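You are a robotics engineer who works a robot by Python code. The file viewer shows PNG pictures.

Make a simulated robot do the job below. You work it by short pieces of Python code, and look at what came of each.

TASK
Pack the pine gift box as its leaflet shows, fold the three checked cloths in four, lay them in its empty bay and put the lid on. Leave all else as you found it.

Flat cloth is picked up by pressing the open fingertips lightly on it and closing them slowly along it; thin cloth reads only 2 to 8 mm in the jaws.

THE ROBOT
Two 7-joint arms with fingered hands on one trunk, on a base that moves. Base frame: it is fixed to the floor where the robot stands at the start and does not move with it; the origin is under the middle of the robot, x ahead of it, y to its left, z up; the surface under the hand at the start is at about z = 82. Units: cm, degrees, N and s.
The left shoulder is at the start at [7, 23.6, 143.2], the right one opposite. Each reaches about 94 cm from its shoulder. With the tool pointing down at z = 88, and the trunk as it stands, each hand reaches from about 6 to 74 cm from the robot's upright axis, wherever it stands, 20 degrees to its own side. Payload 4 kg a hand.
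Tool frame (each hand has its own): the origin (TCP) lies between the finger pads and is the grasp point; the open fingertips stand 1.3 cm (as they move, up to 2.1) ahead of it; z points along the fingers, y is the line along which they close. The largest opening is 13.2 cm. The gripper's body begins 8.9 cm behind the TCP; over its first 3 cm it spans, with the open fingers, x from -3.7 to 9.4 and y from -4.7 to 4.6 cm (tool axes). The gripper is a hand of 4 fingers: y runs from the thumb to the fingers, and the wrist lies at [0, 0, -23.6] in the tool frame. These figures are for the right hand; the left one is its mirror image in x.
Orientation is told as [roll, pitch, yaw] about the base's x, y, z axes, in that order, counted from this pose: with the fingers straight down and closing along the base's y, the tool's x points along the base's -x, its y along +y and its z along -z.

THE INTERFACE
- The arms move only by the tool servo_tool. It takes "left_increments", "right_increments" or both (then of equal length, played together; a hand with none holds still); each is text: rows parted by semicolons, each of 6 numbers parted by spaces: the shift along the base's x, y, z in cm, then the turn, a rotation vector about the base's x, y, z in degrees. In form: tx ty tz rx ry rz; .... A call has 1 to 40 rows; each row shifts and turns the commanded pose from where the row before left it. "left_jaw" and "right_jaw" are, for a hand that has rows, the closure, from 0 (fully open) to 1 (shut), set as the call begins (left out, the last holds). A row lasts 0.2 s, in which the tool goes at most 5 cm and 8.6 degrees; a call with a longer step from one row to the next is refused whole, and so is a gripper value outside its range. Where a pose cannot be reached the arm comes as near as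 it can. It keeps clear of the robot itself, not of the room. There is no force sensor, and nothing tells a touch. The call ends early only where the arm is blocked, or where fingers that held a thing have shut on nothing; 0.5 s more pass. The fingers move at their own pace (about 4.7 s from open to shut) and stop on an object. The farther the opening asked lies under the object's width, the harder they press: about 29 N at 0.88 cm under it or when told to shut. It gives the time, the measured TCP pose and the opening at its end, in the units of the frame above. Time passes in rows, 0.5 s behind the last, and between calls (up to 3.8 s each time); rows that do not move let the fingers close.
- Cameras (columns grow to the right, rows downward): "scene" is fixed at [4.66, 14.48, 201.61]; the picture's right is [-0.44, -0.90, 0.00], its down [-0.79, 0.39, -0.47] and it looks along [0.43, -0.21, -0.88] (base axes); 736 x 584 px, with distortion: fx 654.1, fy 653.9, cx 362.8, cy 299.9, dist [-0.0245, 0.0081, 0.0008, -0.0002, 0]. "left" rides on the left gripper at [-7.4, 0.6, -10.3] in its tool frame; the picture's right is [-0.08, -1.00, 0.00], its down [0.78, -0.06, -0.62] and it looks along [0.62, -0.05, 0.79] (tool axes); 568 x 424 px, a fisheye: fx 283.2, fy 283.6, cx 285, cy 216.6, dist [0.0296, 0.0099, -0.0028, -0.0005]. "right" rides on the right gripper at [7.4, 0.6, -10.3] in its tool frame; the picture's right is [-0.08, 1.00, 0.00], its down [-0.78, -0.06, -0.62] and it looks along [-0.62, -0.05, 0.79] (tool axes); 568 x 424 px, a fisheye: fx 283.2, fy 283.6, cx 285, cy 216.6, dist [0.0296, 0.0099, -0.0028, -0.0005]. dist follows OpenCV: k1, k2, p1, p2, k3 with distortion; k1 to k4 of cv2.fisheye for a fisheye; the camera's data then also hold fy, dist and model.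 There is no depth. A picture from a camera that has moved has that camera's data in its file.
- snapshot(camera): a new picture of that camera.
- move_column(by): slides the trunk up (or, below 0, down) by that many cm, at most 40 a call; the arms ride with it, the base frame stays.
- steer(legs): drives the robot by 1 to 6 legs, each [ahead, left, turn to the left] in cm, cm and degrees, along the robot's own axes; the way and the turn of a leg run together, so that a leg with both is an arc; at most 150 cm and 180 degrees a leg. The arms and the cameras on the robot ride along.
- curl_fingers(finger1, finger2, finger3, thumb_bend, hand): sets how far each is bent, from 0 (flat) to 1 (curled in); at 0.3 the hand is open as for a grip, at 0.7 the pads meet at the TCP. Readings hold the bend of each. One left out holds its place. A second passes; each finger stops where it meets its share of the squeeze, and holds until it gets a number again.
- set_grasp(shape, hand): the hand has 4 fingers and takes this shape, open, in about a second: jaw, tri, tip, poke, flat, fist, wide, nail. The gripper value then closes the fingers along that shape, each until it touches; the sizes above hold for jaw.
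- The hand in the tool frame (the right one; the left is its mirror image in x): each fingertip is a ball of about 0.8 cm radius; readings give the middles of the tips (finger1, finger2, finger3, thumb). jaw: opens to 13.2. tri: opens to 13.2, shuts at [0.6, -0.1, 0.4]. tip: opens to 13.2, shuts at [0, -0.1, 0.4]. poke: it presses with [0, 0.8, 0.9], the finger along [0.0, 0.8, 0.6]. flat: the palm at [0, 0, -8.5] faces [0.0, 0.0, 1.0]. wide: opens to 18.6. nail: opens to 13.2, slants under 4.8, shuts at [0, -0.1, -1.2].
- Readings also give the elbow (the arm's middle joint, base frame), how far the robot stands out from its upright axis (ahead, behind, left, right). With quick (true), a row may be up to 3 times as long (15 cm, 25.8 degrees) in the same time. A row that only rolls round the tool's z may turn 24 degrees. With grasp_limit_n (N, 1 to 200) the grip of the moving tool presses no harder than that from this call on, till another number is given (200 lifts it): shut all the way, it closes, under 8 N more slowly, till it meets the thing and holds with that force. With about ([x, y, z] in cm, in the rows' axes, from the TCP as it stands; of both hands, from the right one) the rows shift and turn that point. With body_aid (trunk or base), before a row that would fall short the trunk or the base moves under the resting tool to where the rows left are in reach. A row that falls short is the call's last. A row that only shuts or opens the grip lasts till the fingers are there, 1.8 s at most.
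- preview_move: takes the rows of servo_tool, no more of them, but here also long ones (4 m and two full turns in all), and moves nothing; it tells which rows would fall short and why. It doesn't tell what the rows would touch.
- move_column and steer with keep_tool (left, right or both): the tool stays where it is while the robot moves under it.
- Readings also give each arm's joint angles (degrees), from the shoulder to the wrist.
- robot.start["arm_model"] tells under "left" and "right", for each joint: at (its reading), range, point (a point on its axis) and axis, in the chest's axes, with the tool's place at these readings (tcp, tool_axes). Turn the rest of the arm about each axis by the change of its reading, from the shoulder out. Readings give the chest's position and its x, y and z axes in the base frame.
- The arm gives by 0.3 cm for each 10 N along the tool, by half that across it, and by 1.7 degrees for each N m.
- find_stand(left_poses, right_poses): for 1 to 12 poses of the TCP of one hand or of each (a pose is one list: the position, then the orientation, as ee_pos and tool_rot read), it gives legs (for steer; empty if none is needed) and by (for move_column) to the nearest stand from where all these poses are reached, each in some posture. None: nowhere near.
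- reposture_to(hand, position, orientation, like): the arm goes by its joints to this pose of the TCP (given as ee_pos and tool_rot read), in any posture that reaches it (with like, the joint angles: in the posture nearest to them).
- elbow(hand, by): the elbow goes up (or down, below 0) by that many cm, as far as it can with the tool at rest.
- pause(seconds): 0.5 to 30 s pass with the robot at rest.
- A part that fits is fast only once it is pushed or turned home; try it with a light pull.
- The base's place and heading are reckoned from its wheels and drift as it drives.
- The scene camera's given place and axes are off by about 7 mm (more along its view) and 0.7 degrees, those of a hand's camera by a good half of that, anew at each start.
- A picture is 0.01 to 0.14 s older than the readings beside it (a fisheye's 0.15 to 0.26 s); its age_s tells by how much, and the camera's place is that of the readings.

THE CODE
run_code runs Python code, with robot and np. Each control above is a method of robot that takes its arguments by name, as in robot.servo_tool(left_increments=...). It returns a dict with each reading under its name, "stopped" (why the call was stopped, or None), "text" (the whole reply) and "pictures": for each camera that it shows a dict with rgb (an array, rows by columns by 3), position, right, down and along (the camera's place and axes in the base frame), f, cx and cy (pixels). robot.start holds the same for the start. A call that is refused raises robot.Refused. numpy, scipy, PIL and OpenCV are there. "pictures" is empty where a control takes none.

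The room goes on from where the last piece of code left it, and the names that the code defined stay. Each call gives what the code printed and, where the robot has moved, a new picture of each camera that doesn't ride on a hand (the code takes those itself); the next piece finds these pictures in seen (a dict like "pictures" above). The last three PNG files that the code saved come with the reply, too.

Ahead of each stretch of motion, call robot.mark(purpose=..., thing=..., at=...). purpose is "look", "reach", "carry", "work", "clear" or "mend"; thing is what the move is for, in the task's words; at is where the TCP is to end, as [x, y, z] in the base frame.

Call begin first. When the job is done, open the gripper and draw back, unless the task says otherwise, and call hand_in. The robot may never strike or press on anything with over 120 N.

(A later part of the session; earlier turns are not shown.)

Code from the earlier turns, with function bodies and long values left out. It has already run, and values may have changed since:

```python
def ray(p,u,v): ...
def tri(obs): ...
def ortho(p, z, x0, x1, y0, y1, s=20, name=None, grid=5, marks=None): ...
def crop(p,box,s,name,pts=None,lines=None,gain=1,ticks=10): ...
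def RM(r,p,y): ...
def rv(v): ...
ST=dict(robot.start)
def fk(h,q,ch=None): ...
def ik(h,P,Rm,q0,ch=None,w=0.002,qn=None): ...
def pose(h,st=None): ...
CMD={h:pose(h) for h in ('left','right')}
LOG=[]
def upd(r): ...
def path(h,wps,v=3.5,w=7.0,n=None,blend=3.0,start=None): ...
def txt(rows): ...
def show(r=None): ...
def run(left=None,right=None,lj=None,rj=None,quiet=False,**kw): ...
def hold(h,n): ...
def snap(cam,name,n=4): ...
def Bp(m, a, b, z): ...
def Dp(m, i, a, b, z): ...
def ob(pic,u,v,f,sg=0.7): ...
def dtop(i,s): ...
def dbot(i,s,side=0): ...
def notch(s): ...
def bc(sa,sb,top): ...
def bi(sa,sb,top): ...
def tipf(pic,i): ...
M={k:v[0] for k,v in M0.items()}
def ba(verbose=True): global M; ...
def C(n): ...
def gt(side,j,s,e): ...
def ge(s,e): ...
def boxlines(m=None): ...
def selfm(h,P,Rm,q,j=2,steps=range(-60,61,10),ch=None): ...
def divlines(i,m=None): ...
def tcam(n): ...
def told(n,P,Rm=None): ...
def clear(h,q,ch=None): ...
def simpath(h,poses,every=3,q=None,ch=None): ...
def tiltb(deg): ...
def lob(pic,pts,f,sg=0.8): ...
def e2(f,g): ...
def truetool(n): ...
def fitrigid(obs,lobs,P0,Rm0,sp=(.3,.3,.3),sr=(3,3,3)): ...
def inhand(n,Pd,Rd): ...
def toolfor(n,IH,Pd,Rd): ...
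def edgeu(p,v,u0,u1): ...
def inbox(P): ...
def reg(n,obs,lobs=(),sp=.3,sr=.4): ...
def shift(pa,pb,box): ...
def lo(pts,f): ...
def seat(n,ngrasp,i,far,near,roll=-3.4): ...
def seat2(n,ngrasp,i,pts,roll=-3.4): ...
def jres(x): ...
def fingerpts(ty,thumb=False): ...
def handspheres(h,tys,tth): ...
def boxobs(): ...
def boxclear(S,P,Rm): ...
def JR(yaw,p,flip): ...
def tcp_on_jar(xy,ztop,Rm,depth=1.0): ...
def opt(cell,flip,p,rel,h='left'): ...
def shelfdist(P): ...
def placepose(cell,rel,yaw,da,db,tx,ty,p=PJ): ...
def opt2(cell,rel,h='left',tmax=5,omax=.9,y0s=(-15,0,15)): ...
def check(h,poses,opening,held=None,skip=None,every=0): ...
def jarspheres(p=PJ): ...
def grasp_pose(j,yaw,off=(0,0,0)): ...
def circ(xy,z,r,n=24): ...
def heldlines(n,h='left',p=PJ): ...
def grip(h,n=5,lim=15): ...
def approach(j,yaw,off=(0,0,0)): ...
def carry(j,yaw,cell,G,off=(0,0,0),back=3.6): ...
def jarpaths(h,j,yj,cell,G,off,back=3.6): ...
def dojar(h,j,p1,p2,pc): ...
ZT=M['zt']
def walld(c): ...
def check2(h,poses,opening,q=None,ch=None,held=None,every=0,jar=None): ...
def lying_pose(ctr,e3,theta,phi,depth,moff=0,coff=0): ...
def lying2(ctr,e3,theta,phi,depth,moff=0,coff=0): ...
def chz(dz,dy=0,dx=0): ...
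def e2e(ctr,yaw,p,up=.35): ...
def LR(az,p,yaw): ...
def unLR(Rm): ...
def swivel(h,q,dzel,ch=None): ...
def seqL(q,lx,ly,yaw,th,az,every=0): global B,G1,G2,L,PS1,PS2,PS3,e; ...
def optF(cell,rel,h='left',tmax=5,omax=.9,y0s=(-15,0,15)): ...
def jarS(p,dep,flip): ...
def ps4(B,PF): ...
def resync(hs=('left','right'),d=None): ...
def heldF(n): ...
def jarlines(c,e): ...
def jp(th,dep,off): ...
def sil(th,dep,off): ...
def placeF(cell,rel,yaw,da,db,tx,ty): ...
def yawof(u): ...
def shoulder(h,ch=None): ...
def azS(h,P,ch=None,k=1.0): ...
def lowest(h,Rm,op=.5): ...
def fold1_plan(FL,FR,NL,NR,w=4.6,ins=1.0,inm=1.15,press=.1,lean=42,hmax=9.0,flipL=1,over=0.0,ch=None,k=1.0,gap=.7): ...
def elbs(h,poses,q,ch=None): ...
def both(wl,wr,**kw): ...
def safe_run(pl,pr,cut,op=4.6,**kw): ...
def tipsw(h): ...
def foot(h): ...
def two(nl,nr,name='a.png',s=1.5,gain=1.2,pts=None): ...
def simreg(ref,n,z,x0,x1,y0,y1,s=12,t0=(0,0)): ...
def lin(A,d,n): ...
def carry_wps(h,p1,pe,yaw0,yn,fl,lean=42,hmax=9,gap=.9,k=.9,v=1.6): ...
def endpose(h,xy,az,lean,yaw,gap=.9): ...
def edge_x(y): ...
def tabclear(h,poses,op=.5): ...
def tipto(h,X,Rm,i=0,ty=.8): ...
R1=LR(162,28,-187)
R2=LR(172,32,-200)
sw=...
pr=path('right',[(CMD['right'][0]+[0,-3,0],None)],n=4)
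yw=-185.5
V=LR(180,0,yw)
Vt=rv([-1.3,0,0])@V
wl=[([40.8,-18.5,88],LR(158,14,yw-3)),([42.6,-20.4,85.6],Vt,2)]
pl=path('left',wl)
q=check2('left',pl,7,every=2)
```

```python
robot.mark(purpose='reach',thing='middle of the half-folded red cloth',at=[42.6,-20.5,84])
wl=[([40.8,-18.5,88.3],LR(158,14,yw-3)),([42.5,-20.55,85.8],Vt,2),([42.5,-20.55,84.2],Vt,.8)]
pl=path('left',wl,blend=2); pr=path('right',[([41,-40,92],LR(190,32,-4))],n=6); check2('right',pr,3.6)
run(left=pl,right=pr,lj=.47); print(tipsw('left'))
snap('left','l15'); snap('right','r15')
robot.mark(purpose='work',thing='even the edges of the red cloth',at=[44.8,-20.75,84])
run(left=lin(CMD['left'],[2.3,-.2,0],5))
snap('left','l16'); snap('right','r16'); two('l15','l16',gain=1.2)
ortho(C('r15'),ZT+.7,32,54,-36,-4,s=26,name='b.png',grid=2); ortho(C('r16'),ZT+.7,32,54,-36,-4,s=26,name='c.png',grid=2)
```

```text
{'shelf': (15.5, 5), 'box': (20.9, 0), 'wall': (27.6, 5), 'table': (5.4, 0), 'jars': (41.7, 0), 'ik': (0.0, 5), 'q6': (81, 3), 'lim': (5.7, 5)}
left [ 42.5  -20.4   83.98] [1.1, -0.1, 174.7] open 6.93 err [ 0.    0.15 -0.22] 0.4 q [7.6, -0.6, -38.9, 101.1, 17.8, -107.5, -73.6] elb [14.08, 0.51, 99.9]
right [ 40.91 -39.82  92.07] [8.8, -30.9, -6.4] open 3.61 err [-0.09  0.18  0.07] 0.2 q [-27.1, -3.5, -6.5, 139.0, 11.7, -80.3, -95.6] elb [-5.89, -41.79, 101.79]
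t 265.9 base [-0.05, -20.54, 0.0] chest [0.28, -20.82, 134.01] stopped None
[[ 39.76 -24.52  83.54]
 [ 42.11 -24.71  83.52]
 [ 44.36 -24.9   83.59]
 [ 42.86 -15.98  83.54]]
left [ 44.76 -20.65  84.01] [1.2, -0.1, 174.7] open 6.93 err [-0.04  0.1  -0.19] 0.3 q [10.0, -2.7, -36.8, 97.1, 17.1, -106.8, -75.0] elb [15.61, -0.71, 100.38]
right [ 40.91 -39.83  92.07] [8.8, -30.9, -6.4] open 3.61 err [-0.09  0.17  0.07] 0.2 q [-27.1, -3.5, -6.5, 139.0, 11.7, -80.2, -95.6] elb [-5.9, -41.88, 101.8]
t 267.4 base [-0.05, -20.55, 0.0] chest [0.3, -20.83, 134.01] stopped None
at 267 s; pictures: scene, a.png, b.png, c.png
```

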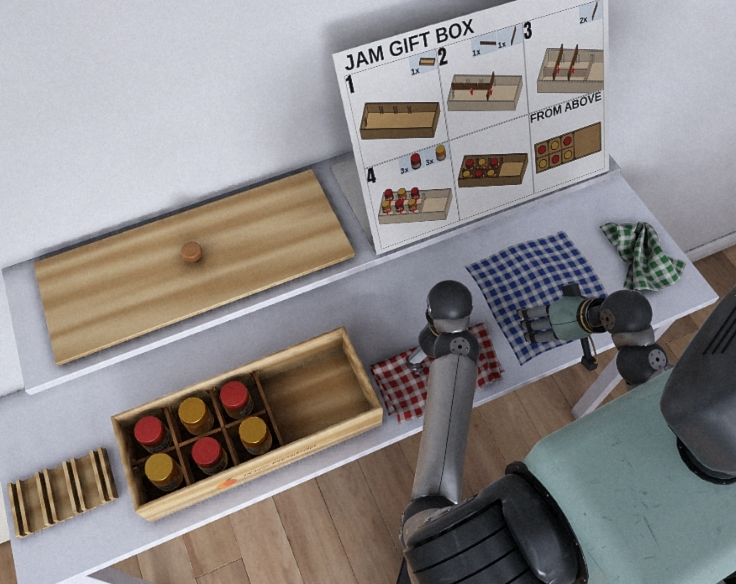

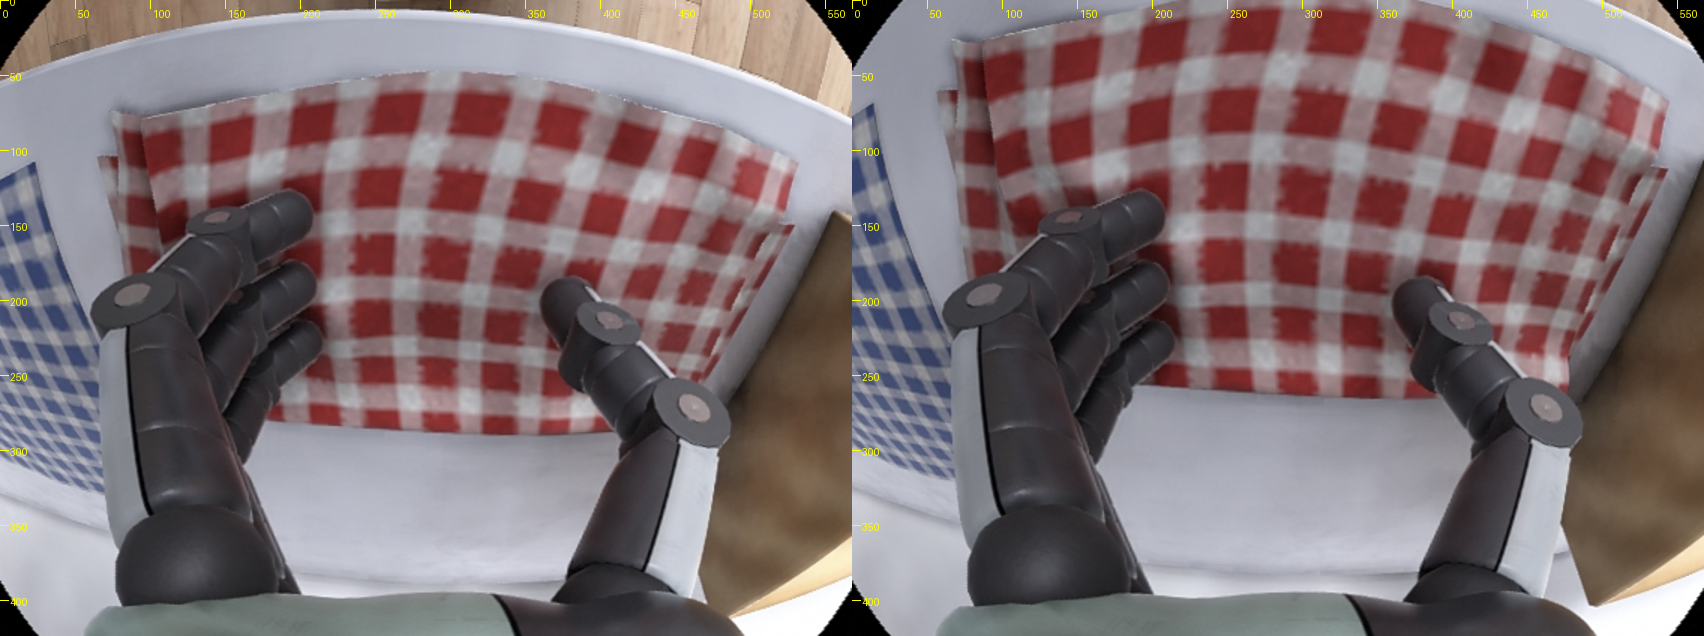

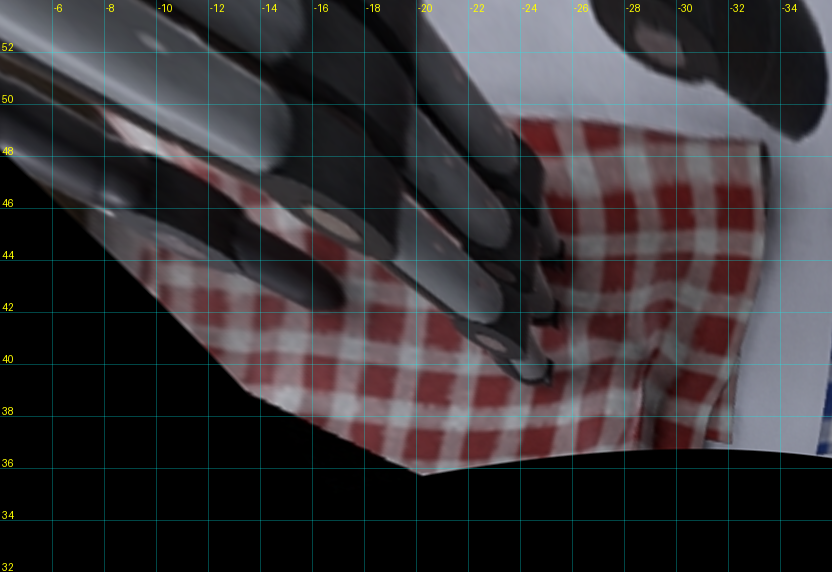

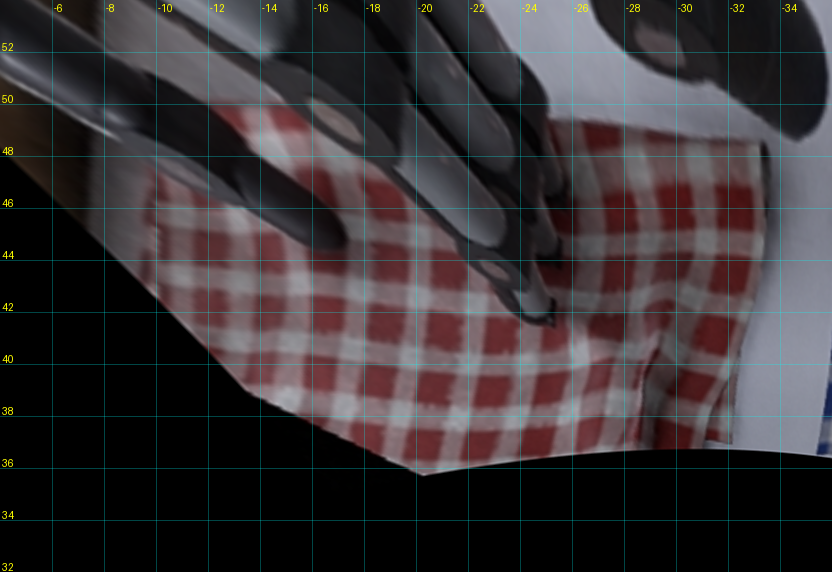

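```python
A=(CMD['left'][0]+[0,0,-.36],CMD['left'][1])
run(left=[A]+lin(A,[2.0,-.2,0],5)); print(tipsw('left'))
snap('left','l17'); snap('right','r17'); two('l16','l17',gain=1.2)
ortho(C('r17'),ZT+.7,32,54,-36,-4,s=26,name='c.png',grid=2)
```

```text
left [ 46.71 -20.77  83.71] [0.9, -0.1, 174.7] open 6.95 err [-0.09  0.18 -0.13] 0.5 q [12.2, -4.3, -35.1, 93.0, 16.4, -105.7, -75.9] elb [16.89, -1.61, 100.9]
right [ 40.91 -39.83  92.06] [8.8, -30.9, -6.4] open 3.61 err [-0.09  0.17  0.06] 0.2 q [-27.1, -3.5, -6.5, 139.0, 11.7, -80.3, -95.6] elb [-5.9, -41.88, 101.8]
t 269.1 base [-0.05, -20.55, 0.0] chest [0.28, -20.83, 134.0] stopped None
[[ 43.97 -24.89  83.25]
 [ 46.32 -25.08  83.24]
 [ 48.57 -25.27  83.3 ]
 [ 47.13 -16.31  83.27]]
at 269 s; pictures: scene, a.png, c.png
```

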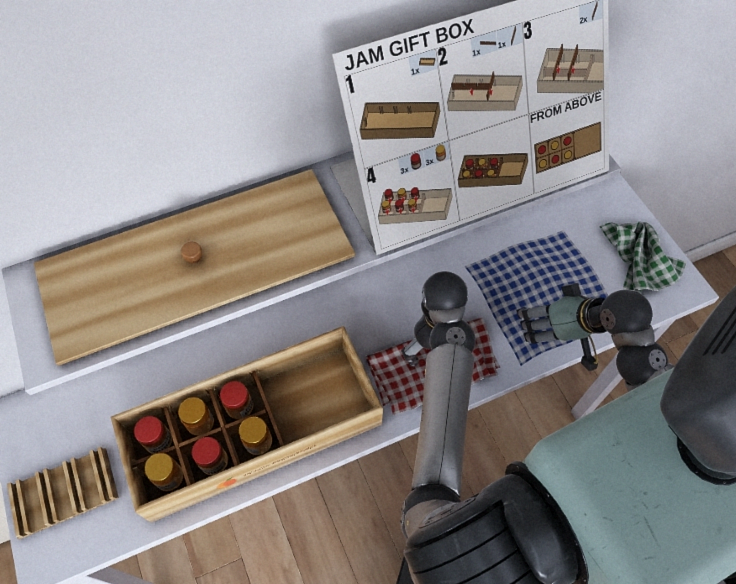

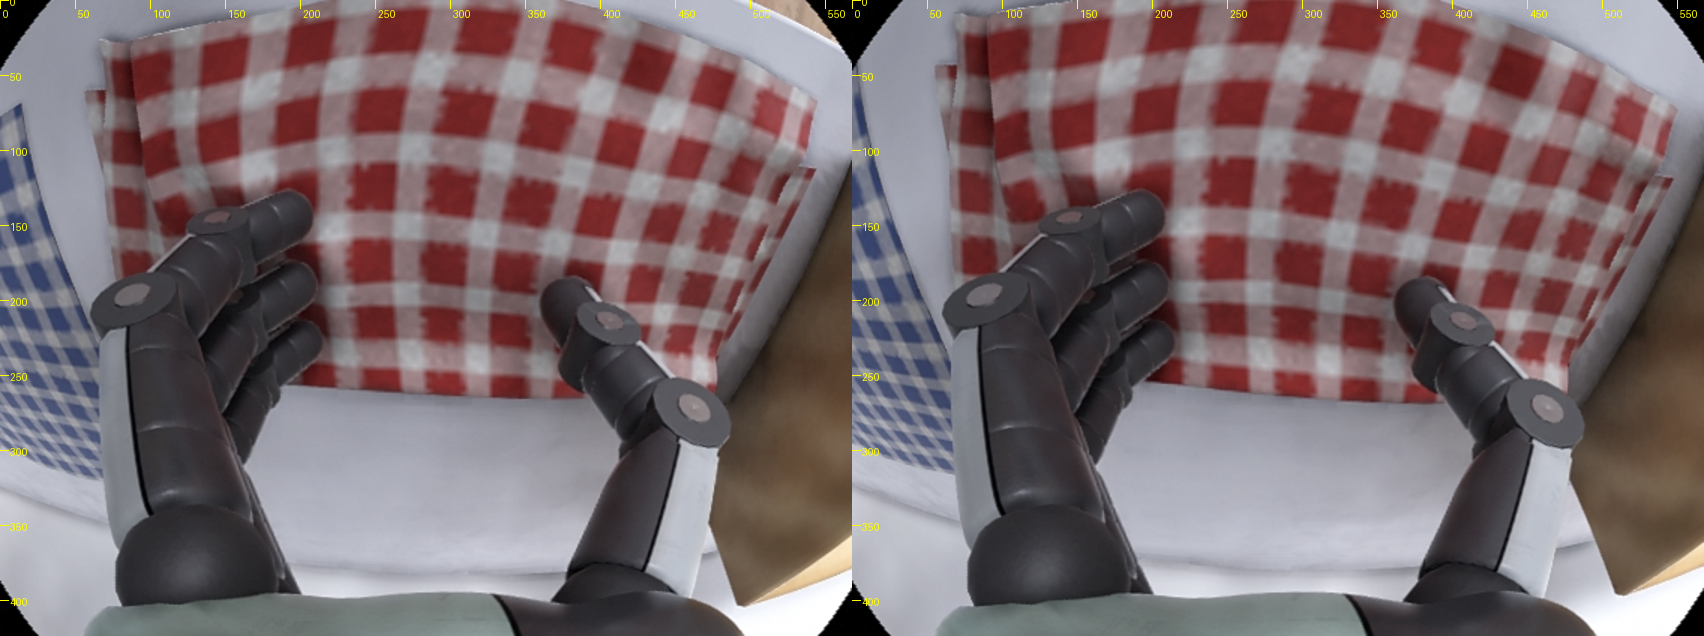

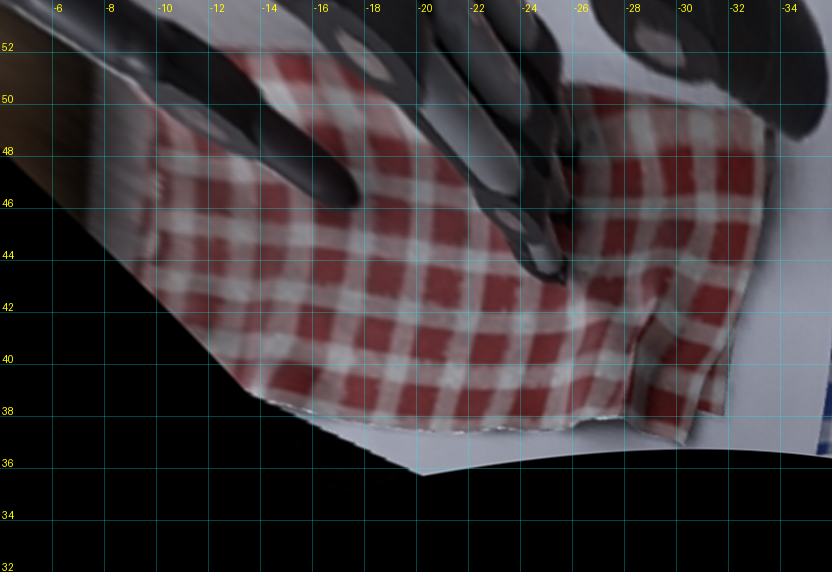

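```python
robot.mark(purpose='work',thing='pinch the middle of the red cloth',at=[46.7,-20.8,83.6])
A=(CMD['left'][0]+[0,0,-.12],rv([.3,0,0])@V)
run(left=[A,A],quiet=True); print(pose('left')[0]-A[0],tipsw('left'))
run(left=hold('left',14),lj=1.0,grasp_limit_n=12); print(ST['left_fingertips'])
snap('left','l18');snap('left','l18'); snap('right','r18'); two('l18','r18',gain=1.2)
```

```text
[-0.04  0.17 -0.05] [[ 44.02 -24.89  83.14]
 [ 46.37 -25.08  83.12]
 [ 48.62 -25.27  83.18]
 [ 47.15 -16.27  83.44]]
left [ 46.77 -20.76  83.7 ] [-0.2, -0.2, 174.8] open 0.0 err [-0.03  0.19 -0.02] 0.4 q [13.1, -4.0, -36.2, 92.3, 16.3, -106.1, -74.9] elb [17.41, -1.5, 101.01]
right [ 40.89 -39.82  92.08] [8.8, -30.9, -6.4] open 3.61 err [-0.11  0.18  0.08] 0.2 q [-27.1, -3.5, -6.5, 139.0, 11.7, -80.3, -95.6] elb [-5.9, -41.79, 101.8]
t 276.4 base [-0.05, -20.55, 0.0] chest [0.25, -20.82, 134.01] stopped None
[[-2.32, -0.52, 0.23], [0.01, 1.03, 0.51], [2.28, -0.02, 0.3], [0.0, -0.81, 0.27]]
at 276 s; pictures: scene, a.png
```

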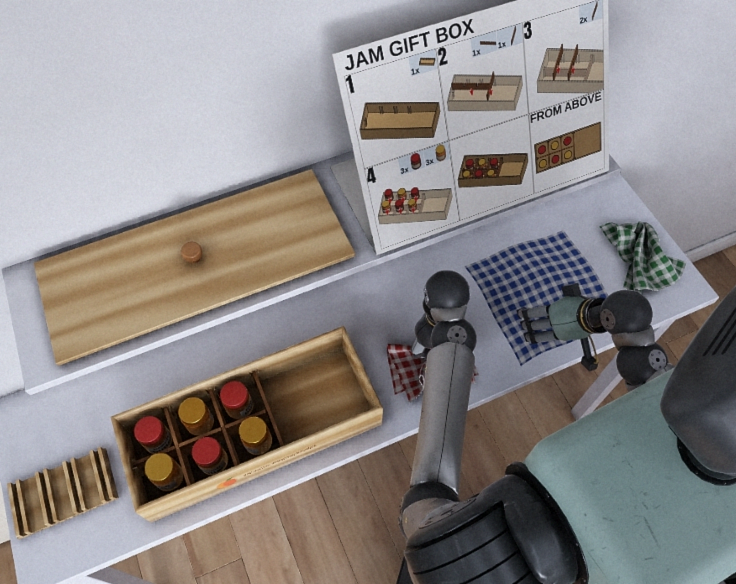

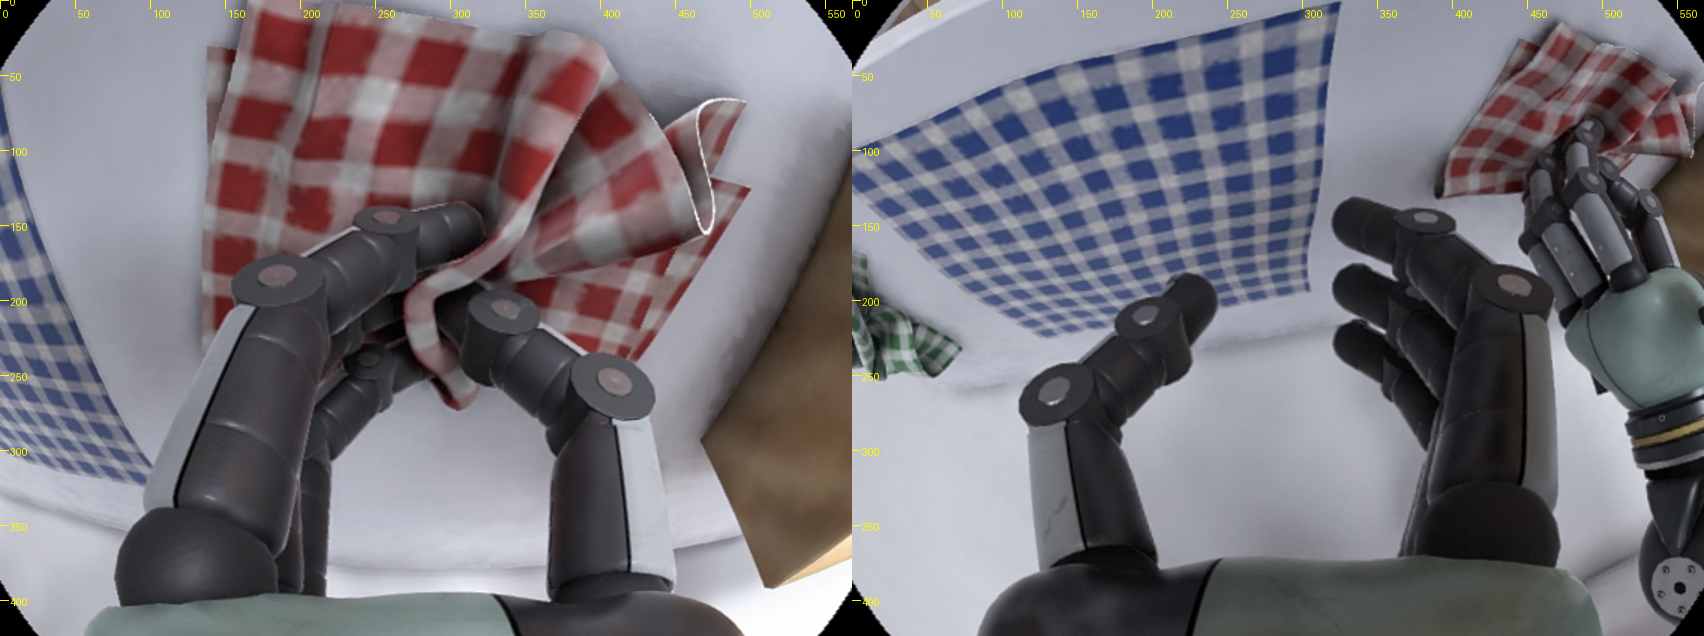

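```python
print(ST['left_bend'])
r=upd(robot.curl_fingers(finger1=.665,finger2=.8,finger3=.665,thumb_bend=.8,hand='left')); LOG.append(r['text']); print(ST['left_bend'],ST['left_fingertips'],ST['left_opening'],r['stopped'])
robot.mark(purpose='carry',thing='red cloth, folded over, to the bay',at=[44,-19,92])
ps=path('left',[(CMD['left'][0]+[-.3,0,2.5],None,1.2),([45,-20.6,90.5],LR(165,8,yw),2)],blend=2); check2('left',ps,.6)
run(left=ps); print(ST['left_fingertips'])
snap('left','l19'); snap('right','r19'); two('l19','r19',gain=1.2)
```

```text
[0.75, 0.69, 0.73, 0.7]
[0.71, 0.68, 0.68, 0.72] [[-2.29, 0.74, 0.3], [0.0, 1.18, 0.48], [2.26, 1.23, 0.39], [-0.02, -0.55, 0.1]] 1.1 None
{'shelf': (3.5, 3), 'box': (8.8, 3), 'wall': (22.0, 0), 'table': (0.4, 0), 'jars': (29.3, 4), 'ik': (0.0, 6), 'q6': (110, 6), 'lim': (4.8, 5)}
left [ 44.96 -20.41  90.22] [1.1, 7.5, 174.8] open 1.36 err [-0.04  0.19 -0.28] 0.5 q [11.6, 1.9, -41.3, 109.0, 15.9, -110.5, -68.9] elb [16.4, 1.9, 100.41]
right [ 40.91 -39.82  92.07] [8.8, -30.8, -6.4] open 3.61 err [-0.09  0.18  0.07] 0.2 q [-27.1, -3.5, -6.5, 139.0, 11.7, -80.3, -95.6] elb [-5.92, -41.78, 101.8]
t 279.8 base [-0.05, -20.55, 0.0] chest [0.29, -20.82, 134.01] stopped None
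[[-2.3, 1.5, 0.51], [0.06, 1.57, 0.51], [2.21, 1.47, 0.54], [-0.05, -0.15, -0.16]]
at 280 s; pictures: scene, a.png
```

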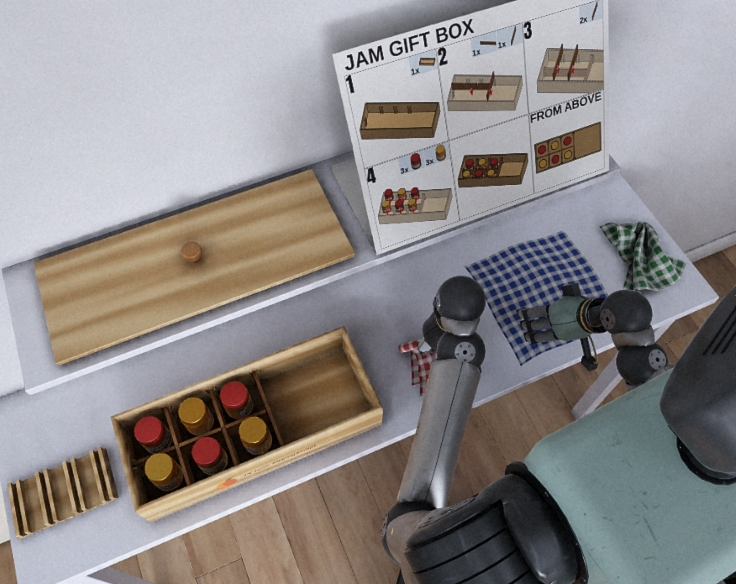

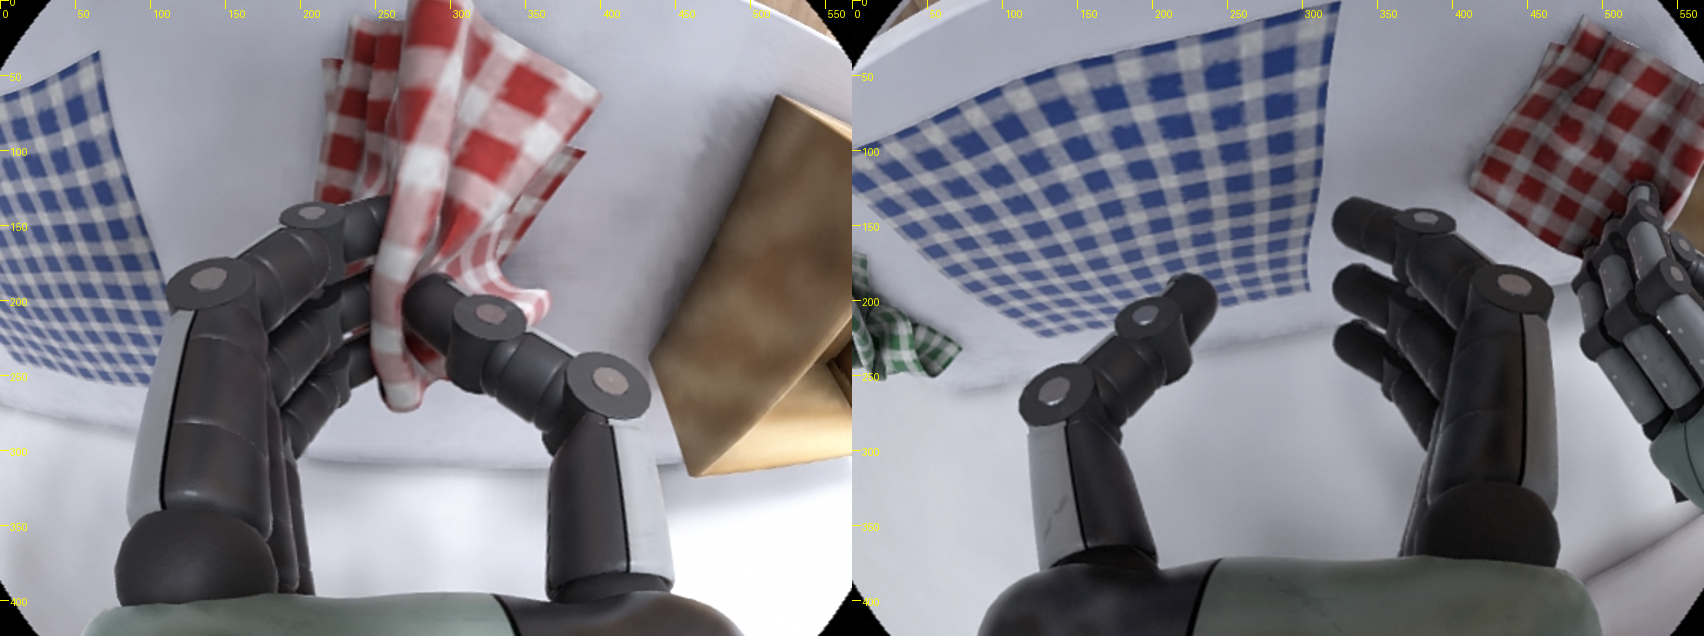

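```python
q=np.array(ST['left_joint angles'],float); print([clear('left',q,chz(d)) for d in (4,8,11)])
r=upd(robot.move_column(by=11)); LOG.append(r['text']); resync(d=np.array([0,0,11.])); show(); print(ST['left_fingertips'])
snap('left','l20'); snap('right','r20'); snap('scene','s20'); two('l20','r20',gain=1.2)
crop(C('s20'),(330,230,560,450),5,'c.png',ticks=50,gain=1.3)
```

```text
[(np.float64(5.8), 'j6'), (np.float64(5.2), 'hb1.5-2.3'), (np.float64(4.0), 'hb1.5-2.3')]
left [ 44.94 -20.46 101.22] [1.1, 7.5, 174.8] open 1.34 err [-0.06  0.14 -0.28] 0.5 q [11.9, 2.2, -41.8, 109.0, 17.1, -110.6, -69.5] elb [16.59, 2.0, 111.52]
right [ 40.95 -39.84 102.97] [8.7, -30.9, -6.4] open 3.61 err [-0.05  0.16 -0.03] 0.1 q [-27.3, -3.9, -5.7, 138.9, 9.1, -80.1, -93.8] elb [-6.0, -41.69, 112.79]
t 282.1 base [-0.05, -20.55, 0.0] chest [0.32, -20.85, 144.98] stopped None
[[-2.3, 1.5, 0.51], [0.06, 1.57, 0.51], [2.21, 1.47, 0.54], [-0.05, -0.15, -0.16]]
at 282 s; pictures: scene, a.png, c.png
```

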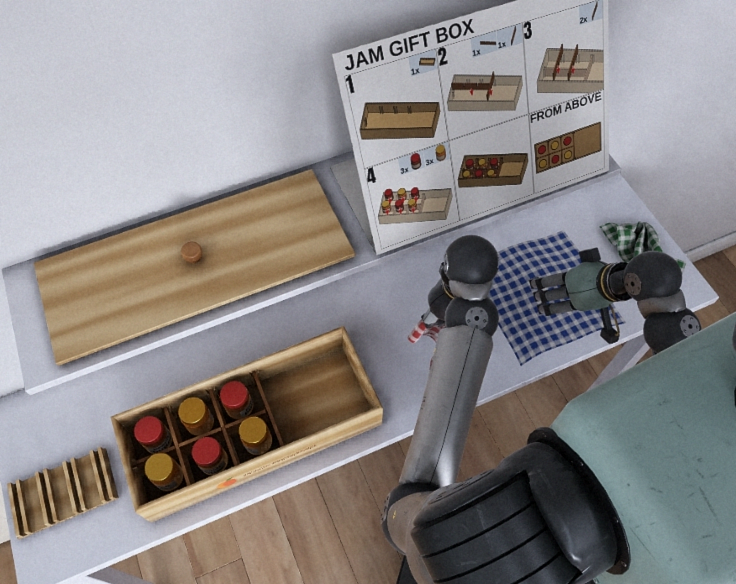

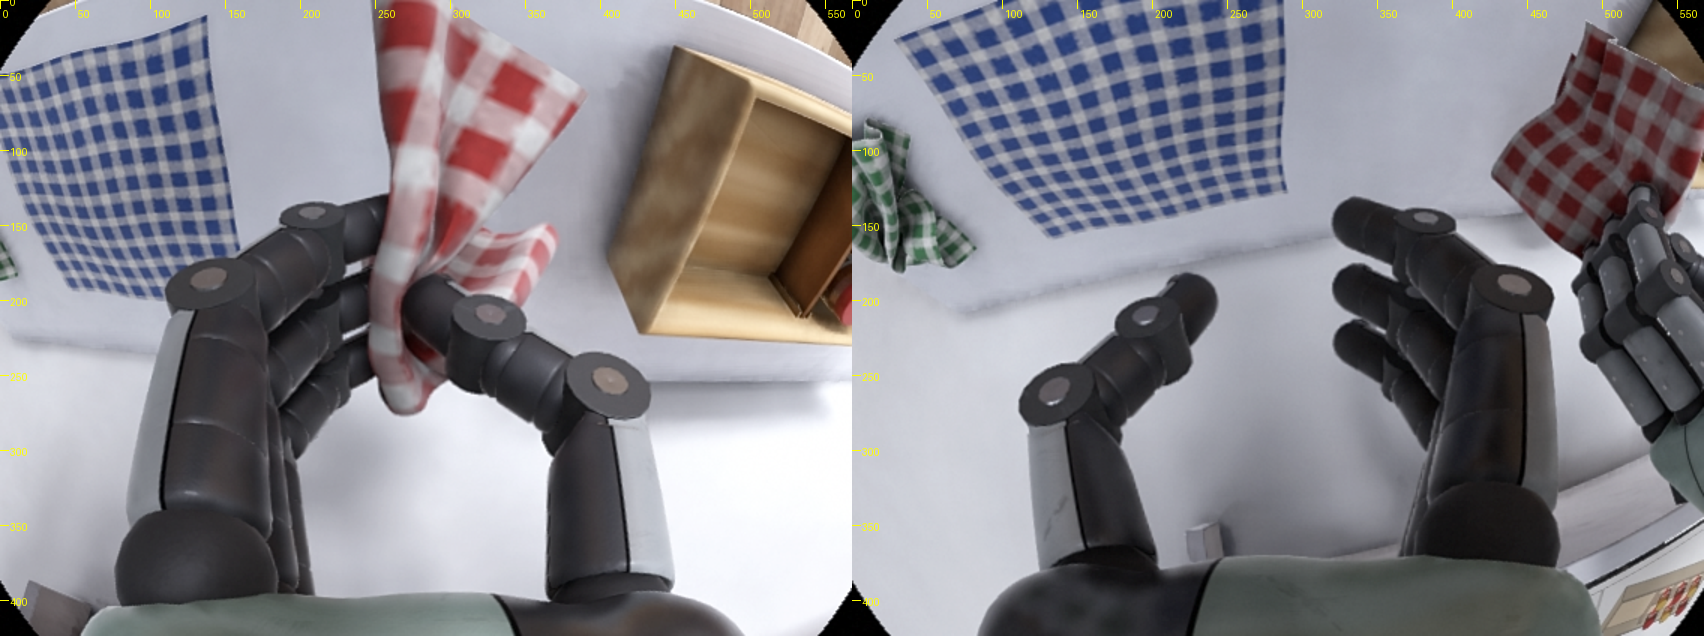

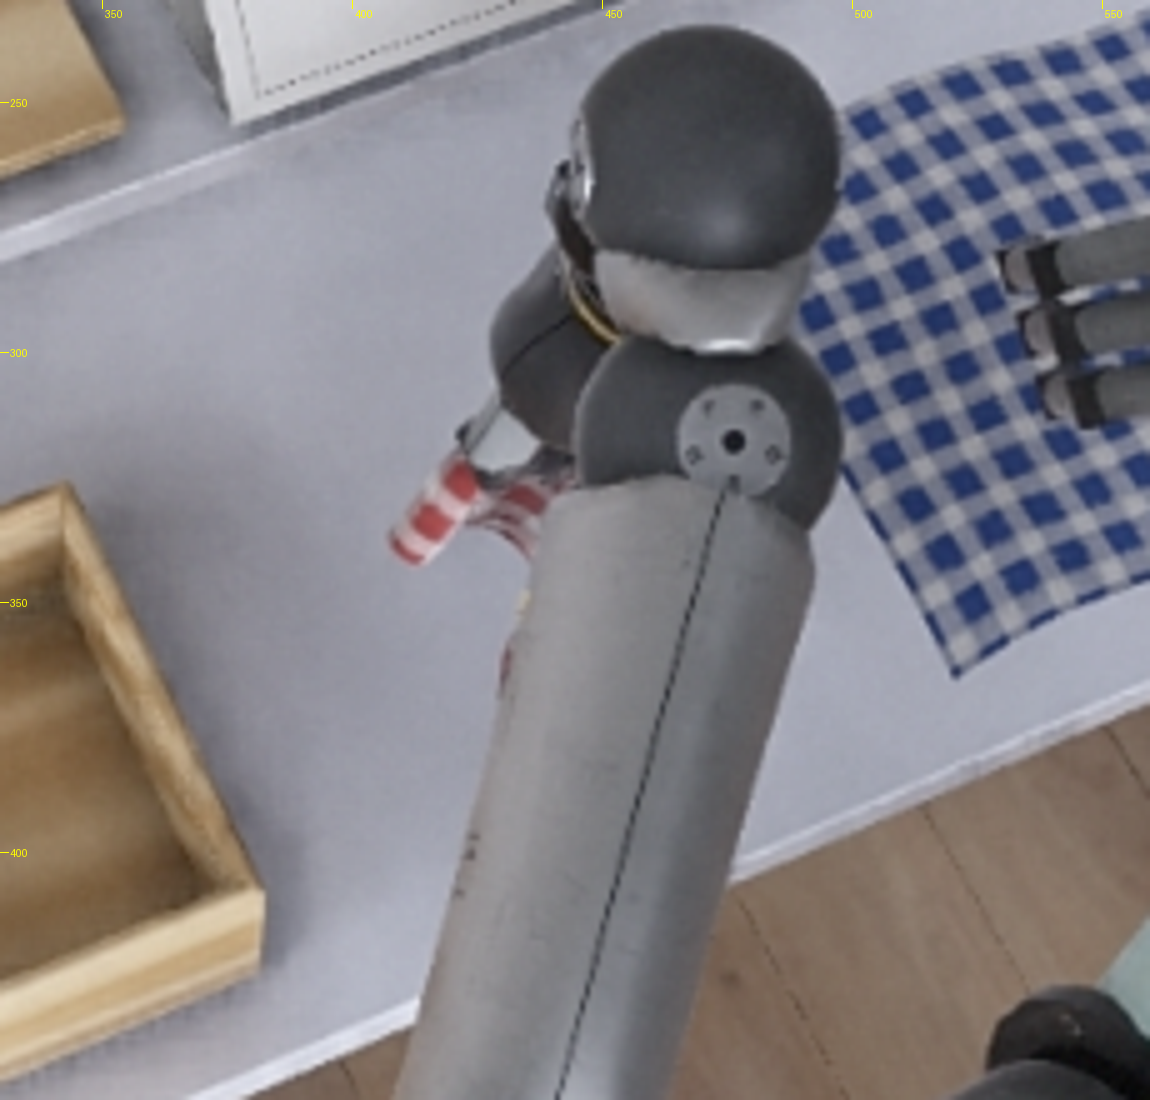

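```python
print([np.round(Bp(M,a,b,0)[:2],1) for a,b in ((-8.22,-4.0),(8.22,-4.0),(8.22,-21.7),(-8.22,-21.7))])
ZF=ZT+M['ft']
def bay(a,b,h): return Bp(M,a,b,M['ft']+h)
YB=-183.3
w_in=[([45.5,-12,103.3],LR(168,12,YB)),(bay(-1.5,-6.5,20),LR(176,12,YB)),(bay(1.2,-5.8,13.5),LR(176,10,YB),2.5),(bay(1.8,-6.0,10.3),LR(176,9,YB),1.5)]
w_lay=[(bay(2.0,-9.5,9.0),LR(176,9,YB),1.5),(bay(2.2,-12.8,6.6),LR(165,8,YB),1.5),(bay(2.2,-15.0,4.0),LR(140,8,YB),1.5),(bay(2.2,-15.6,2.6),LR(130,8,YB),1.2)]
p1=path('left',w_in); q=check2('left',p1,1.4,every=3)
p2=path('left',w_lay,start=p1[-1]); q=check2('left',p2,1.4,q=q,every=2)
def connector(h,poses):
    s=1 if h=='left' else -1
    return round(min(shelfdist(P+Rm@[s*4.7,0,-15])-2.0 for P,Rm in poses),1)
print(connector('left',p1+p2))
```

```text
[array([40.9, 12.9]), array([57.3, 12. ]), array([56.3, -5.7]), array([39.9, -4.7])]
0 [ 45.03 -20.05 101.62] [  12.    2.  -41.  110.   17. -110.  -71.] hb1.5-2.3 {'shelf': 3.6, 'box': 15.2, 'wall': 24.7, 'table': 17.8, 'lim': 4.7, 'jars': 32.3}
3 [ 45.53 -12.15 103.  ] [   6.    8.  -32.  119.   18. -110.  -78.] hb1.5-2.3 {'shelf': 4.3, 'box': 11.5, 'wall': 24.7, 'table': 19.1, 'lim': 4.8, 'jars': 26.3}
6 [ 46.4   -1.81 103.18] [   1.    8.  -15.  122.   20. -110.  -96.] hb1.52.3 {'shelf': 4.2, 'box': 10.5, 'wall': 24.4, 'table': 19.2, 'lim': 5.0, 'jars': 18.6}
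9 [ 47.45   7.93 102.62] [   1.    6.    2.  119.   21. -109. -114.] hb1.52.3 {'shelf': 3.8, 'box': 10.8, 'wall': 24.0, 'table': 18.6, 'lim': 5.5, 'jars': 12.3}
12 [49.75 10.48 97.4 ] [   3.    3.    6.  108.   21. -102. -120.] fl {'shelf': 3.2, 'box': 7.3, 'wall': 21.8, 'table': 13.5, 'lim': 13.0, 'jars': 7.0}
15 [50.74 10.39 93.57] [   4.    1.    7.  101.   21.  -97. -121.] j6 {'shelf': 2.3, 'box': 3.8, 'wall': 20.8, 'table': 9.7, 'lim': 18.3, 'jars': 3.7}
16 [50.78 10.37 93.33] [   4.    1.    7.  100.   21.  -96. -121.] j6 {'shelf': 2.2, 'box': 3.6, 'wall': 20.8, 'table': 9.4, 'lim': 18.7, 'jars': 3.6}
{'shelf': (2.2, 16), 'box': (3.6, 16), 'wall': (20.8, 15), 'table': (9.4, 16), 'jars': (3.6, 16), 'ik': (0.0, 16), 'q6': (110, 8), 'lim': (4.6, 1)}
0 [50.78 10.15 93.25] [   4.    1.    7.  100.   21.  -96. -121.] j6 {'shelf': 2.2, 'box': 3.5, 'wall': 20.7, 'table': 9.4, 'lim': 18.8, 'jars': 3.7}
2 [50.78  8.35 92.57] [   4.    1.    4.  100.   22.  -95. -119.] j6 {'shelf': 2.1, 'box': 3.4, 'wall': 20.6, 'table': 8.7, 'lim': 19.9, 'jars': 4.6}
4 [50.78  5.78 91.21] [   3.   -0.    1.   98.   22.  -93. -117.] j6 {'shelf': 1.8, 'box': 3.0, 'wall': 20.5, 'table': 7.4, 'lim': 21.7, 'jars': 5.8}
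6 [50.76  3.5  89.39] [   4.   -2.    0.   95.   22.  -91. -116.] j6 {'shelf': 1.9, 'box': 2.8, 'wall': 20.3, 'table': 5.6, 'lim': 20.8, 'jars': 6.3}
8 [50.68  1.67 87.24] [   4.   -5.    2.   91.   22.  -89. -117.] j6 {'shelf': 2.7, 'box': 1.8, 'wall': 20.3, 'table': 3.6, 'lim': 17.7, 'jars': 7.1}
10 [50.63  0.84 85.81] [   5.   -7.    4.   88.   21.  -88. -118.] j6 {'shelf': 3.6, 'box': 1.0, 'wall': 20.2, 'table': 2.1, 'lim': 16.1, 'jars': 7.7}
11 [50.63  0.76 85.63] [   5.   -7.    4.   88.   21.  -88. -118.] j6 {'shelf': 3.7, 'box': 0.9, 'wall': 20.2, 'table': 1.9, 'lim': 15.9, 'jars': 7.8}
{'shelf': (1.8, 4), 'box': (0.9, 11), 'wall': (20.2, 10), 'table': (1.9, 11), 'jars': (3.7, 0), 'ik': (0.0, 11), 'q6': (96, 1), 'lim': (15.9, 11)}
0.4
at 282 s; pictures: none, as the robot has not moved
```

```python
camS=C('s_cloth0')['position']; P,Rm=np.array([44.9,-19.98,95.05]),RM(0,-25.2,-2.8)
for X in ([56.3,-28.0,ZT+.15],[56.3,-30.7,ZT+.15],[53.5,-29.3,ZT+.15]):
    o=Rm.T@(camS-P); d=Rm.T@(np.array(X)-camS)
    print([np.round(o+d*(yy-o[1])/d[1],1) for yy in (-1,0,1)])
P,Rm=np.array([44.29,-28.95+.4,89.64]),RM(20.7,-37.6,-11.6); ps9=C('s9')
for uv in ((509.5,306.5),(526,307),(512,318)):
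    o=Rm.T@(camS-P); d=Rm.T@ray(ps9,*uv); print([np.round(o+d*(yy-o[1])/d[1],1) for yy in (-1,0,1)])
```

```text
[array([-5.7, -1. , -4.6]), array([-5.8,  0. , -7.9]), array([ -5.8,   1. , -11.1])]
[array([ -5.9,  -1. , -11.5]), array([ -6. ,   0. , -14.5]), array([ -6. ,   1. , -17.6])]
[array([-3.8, -1. , -9.3]), array([ -3.9,   0. , -12.4]), array([ -4. ,   1. , -15.6])]
[array([-5.5, -1. , -9. ]), array([ -5.8,   0. , -10.2]), array([ -6.1,   1. , -11.4])]
[array([ -5.6,  -1. , -13.2]), array([ -5.9,   0. , -14.4]), array([ -6.3,   1. , -15.5])]
[array([-3.3, -1. , -9.1]), array([ -3.7,   0. , -10.3]), array([ -4.1,   1. , -11.5])]
at 282 s; pictures: none, as the robot has not moved
```

```python
_clear0=clear
def clear(h,q,ch=None):
    c=_clear0(h,q,ch); P,Rm,_,_=fk(h,q,ch); s=1 if h=='left' else -1
    d=min(shelfdist(P+Rm@[s*5.7,y,z])-.3 for y in (-1.2,1.2) for z in (-10.4,-14.3))
    return min(c,(round(d,1),'block'))
w_in=[([45.5,-12,103.3],LR(168,13,YB)),(bay(-1.7,-6.5,20),LR(176,14,YB)),(bay(1.0,-5.8,13.5),LR(176,12,YB),2.5),(bay(1.8,-6.0,10.3),LR(176,10,YB),1.5)]
p1=path('left',w_in); q=check2('left',p1,1.4)
robot.mark(purpose='carry',thing='red cloth into the bay',at=list(np.round(bay(2.2,-15.6,2.6),1)))
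run(left=p1); print(ST['left_fingertips'])
snap('left','l21'); snap('right','r21'); snap('scene','s21'); crop(C('l21'),(0,0,568,424),2,'a.png',ticks=50,gain=1.4)
crop(C('s21'),(220,290,400,460),6,'c.png',ticks=50,gain=1.5)
```

```text
{'shelf': (1.8, 11), 'box': (3.6, 16), 'wall': (20.8, 15), 'table': (9.4, 16), 'jars': (3.6, 16), 'ik': (0.0, 16), 'q6': (110, 2), 'lim': (4.7, 0)}
left [50.76 10.61 92.99] [0.2, 9.7, 176.7] open 1.34 err [-0.02  0.24 -0.34] 0.3 q [3.5, 0.2, 8.0, 101.2, 20.0, -95.4, -121.1] elb [12.3, 3.39, 110.5]
right [ 40.93 -39.73 103.03] [8.7, -30.9, -6.4] open 3.61 err [-0.07  0.27  0.03] 0.1 q [-27.2, -3.8, -6.0, 139.0, 9.8, -80.3, -94.2] elb [-5.9, -41.7, 112.79]
t 286.2 base [-0.05, -20.55, 0.0] chest [0.31, -20.76, 144.97] stopped None
[[-2.3, 1.5, 0.51], [0.06, 1.57, 0.51], [2.21, 1.47, 0.54], [-0.03, -0.03, -0.22]]
at 286 s; pictures: scene, a.png, c.png
```

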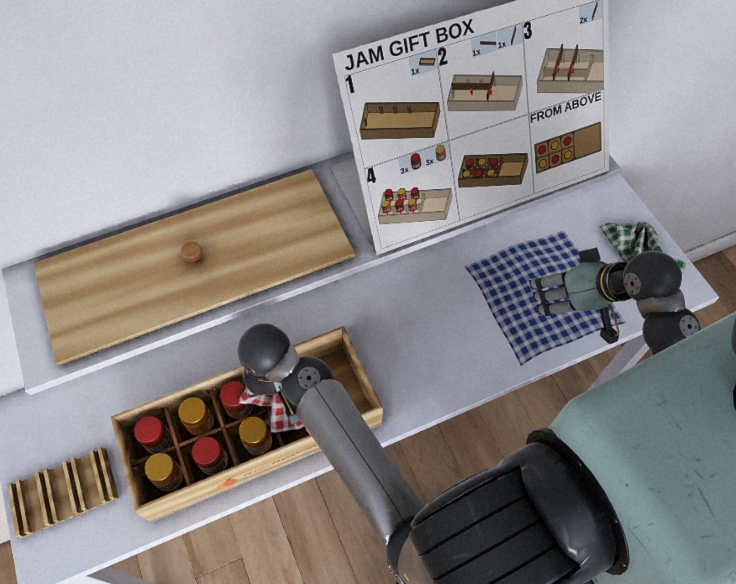

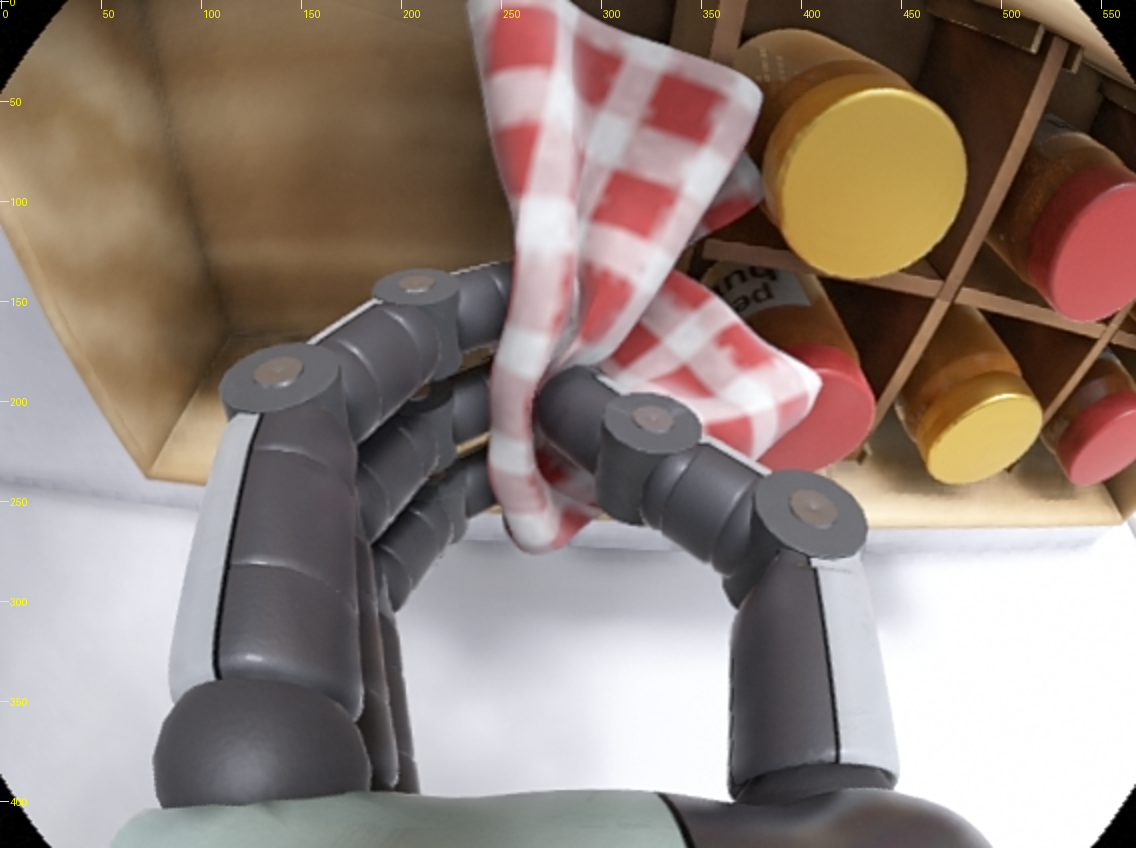

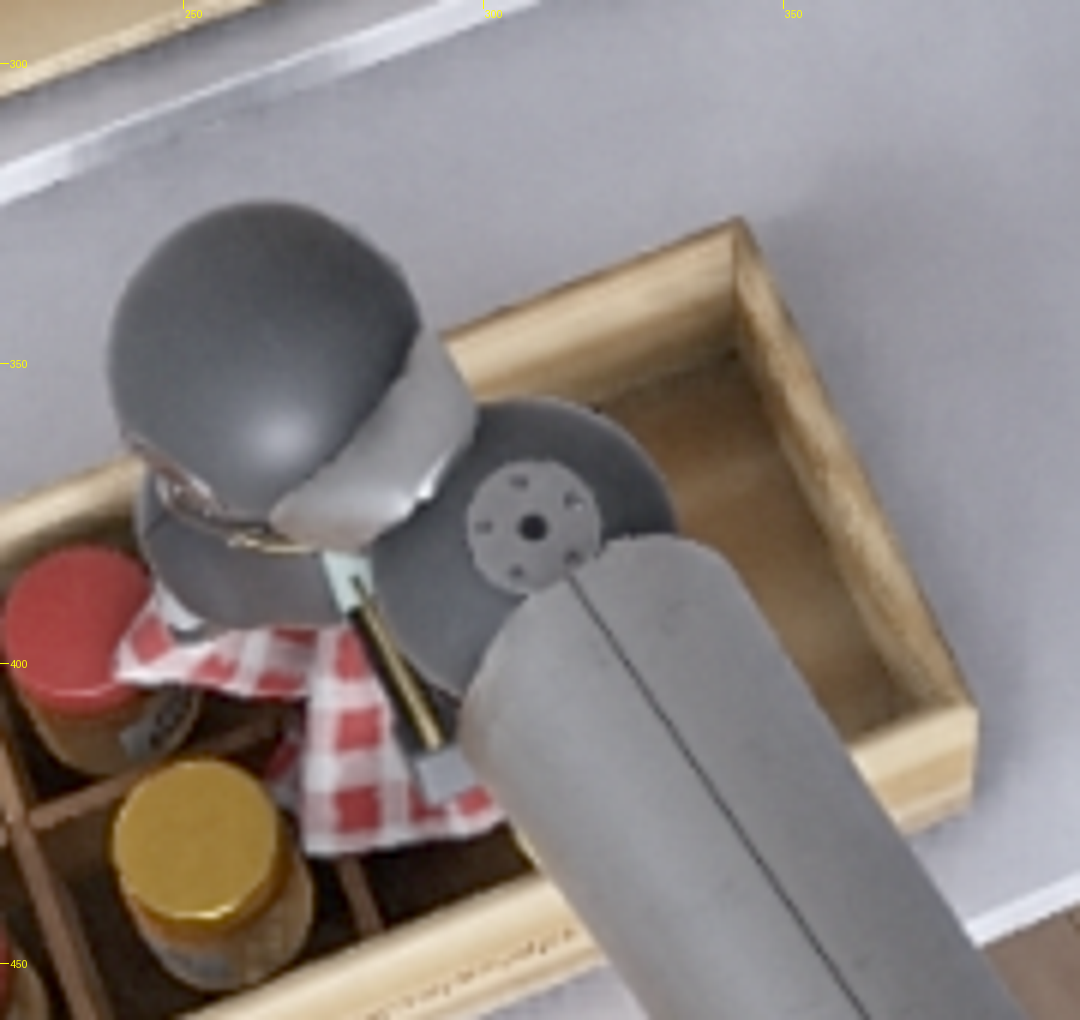

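```python
w_lay=[(bay(2.0,-9.5,9.2),LR(176,10,YB),1.5),(bay(2.2,-12.8,6.8),LR(165,9,YB),1.5),(bay(2.2,-15.0,4.2),LR(140,8,YB),1.5),(bay(2.2,-15.6,2.8),LR(130,8,YB),1.2)]
p2=path('left',w_lay); check2('left',p2,1.4)
run(left=p2); print(ST['left_fingertips'])
snap('left','l22'); snap('scene','s22'); crop(C('l22'),(0,0,568,424),2,'a.png',ticks=50,gain=1.6)
crop(C('s22'),(220,290,400,460),6,'c.png',ticks=50,gain=1.5)
```

```text
{'shelf': (2.1, 5), 'box': (0.9, 11), 'wall': (20.2, 10), 'table': (2.1, 11), 'jars': (3.7, 0), 'ik': (0.0, 11), 'q6': (95, 1), 'lim': (16.1, 11)}
left [50.59  0.98 85.61] [5.4, 5.2, 177.0] open 1.34 err [-0.04  0.22 -0.22] 0.5 q [4.6, -6.3, 3.4, 88.6, 18.8, -88.1, -115.2] elb [13.01, -0.89, 110.81]
right [ 40.95 -39.75 103.02] [8.7, -30.9, -6.4] open 3.61 err [-0.05  0.25  0.02] 0.1 q [-27.2, -3.8, -6.0, 139.0, 9.8, -80.3, -94.2] elb [-5.9, -41.7, 112.79]
t 289.0 base [-0.05, -20.55, 0.0] chest [0.33, -20.79, 144.97] stopped None
[[-2.3, 1.5, 0.51], [0.06, 1.57, 0.51], [2.21, 1.47, 0.54], [-0.03, -0.03, -0.22]]
at 289 s; pictures: scene, a.png, c.png
```

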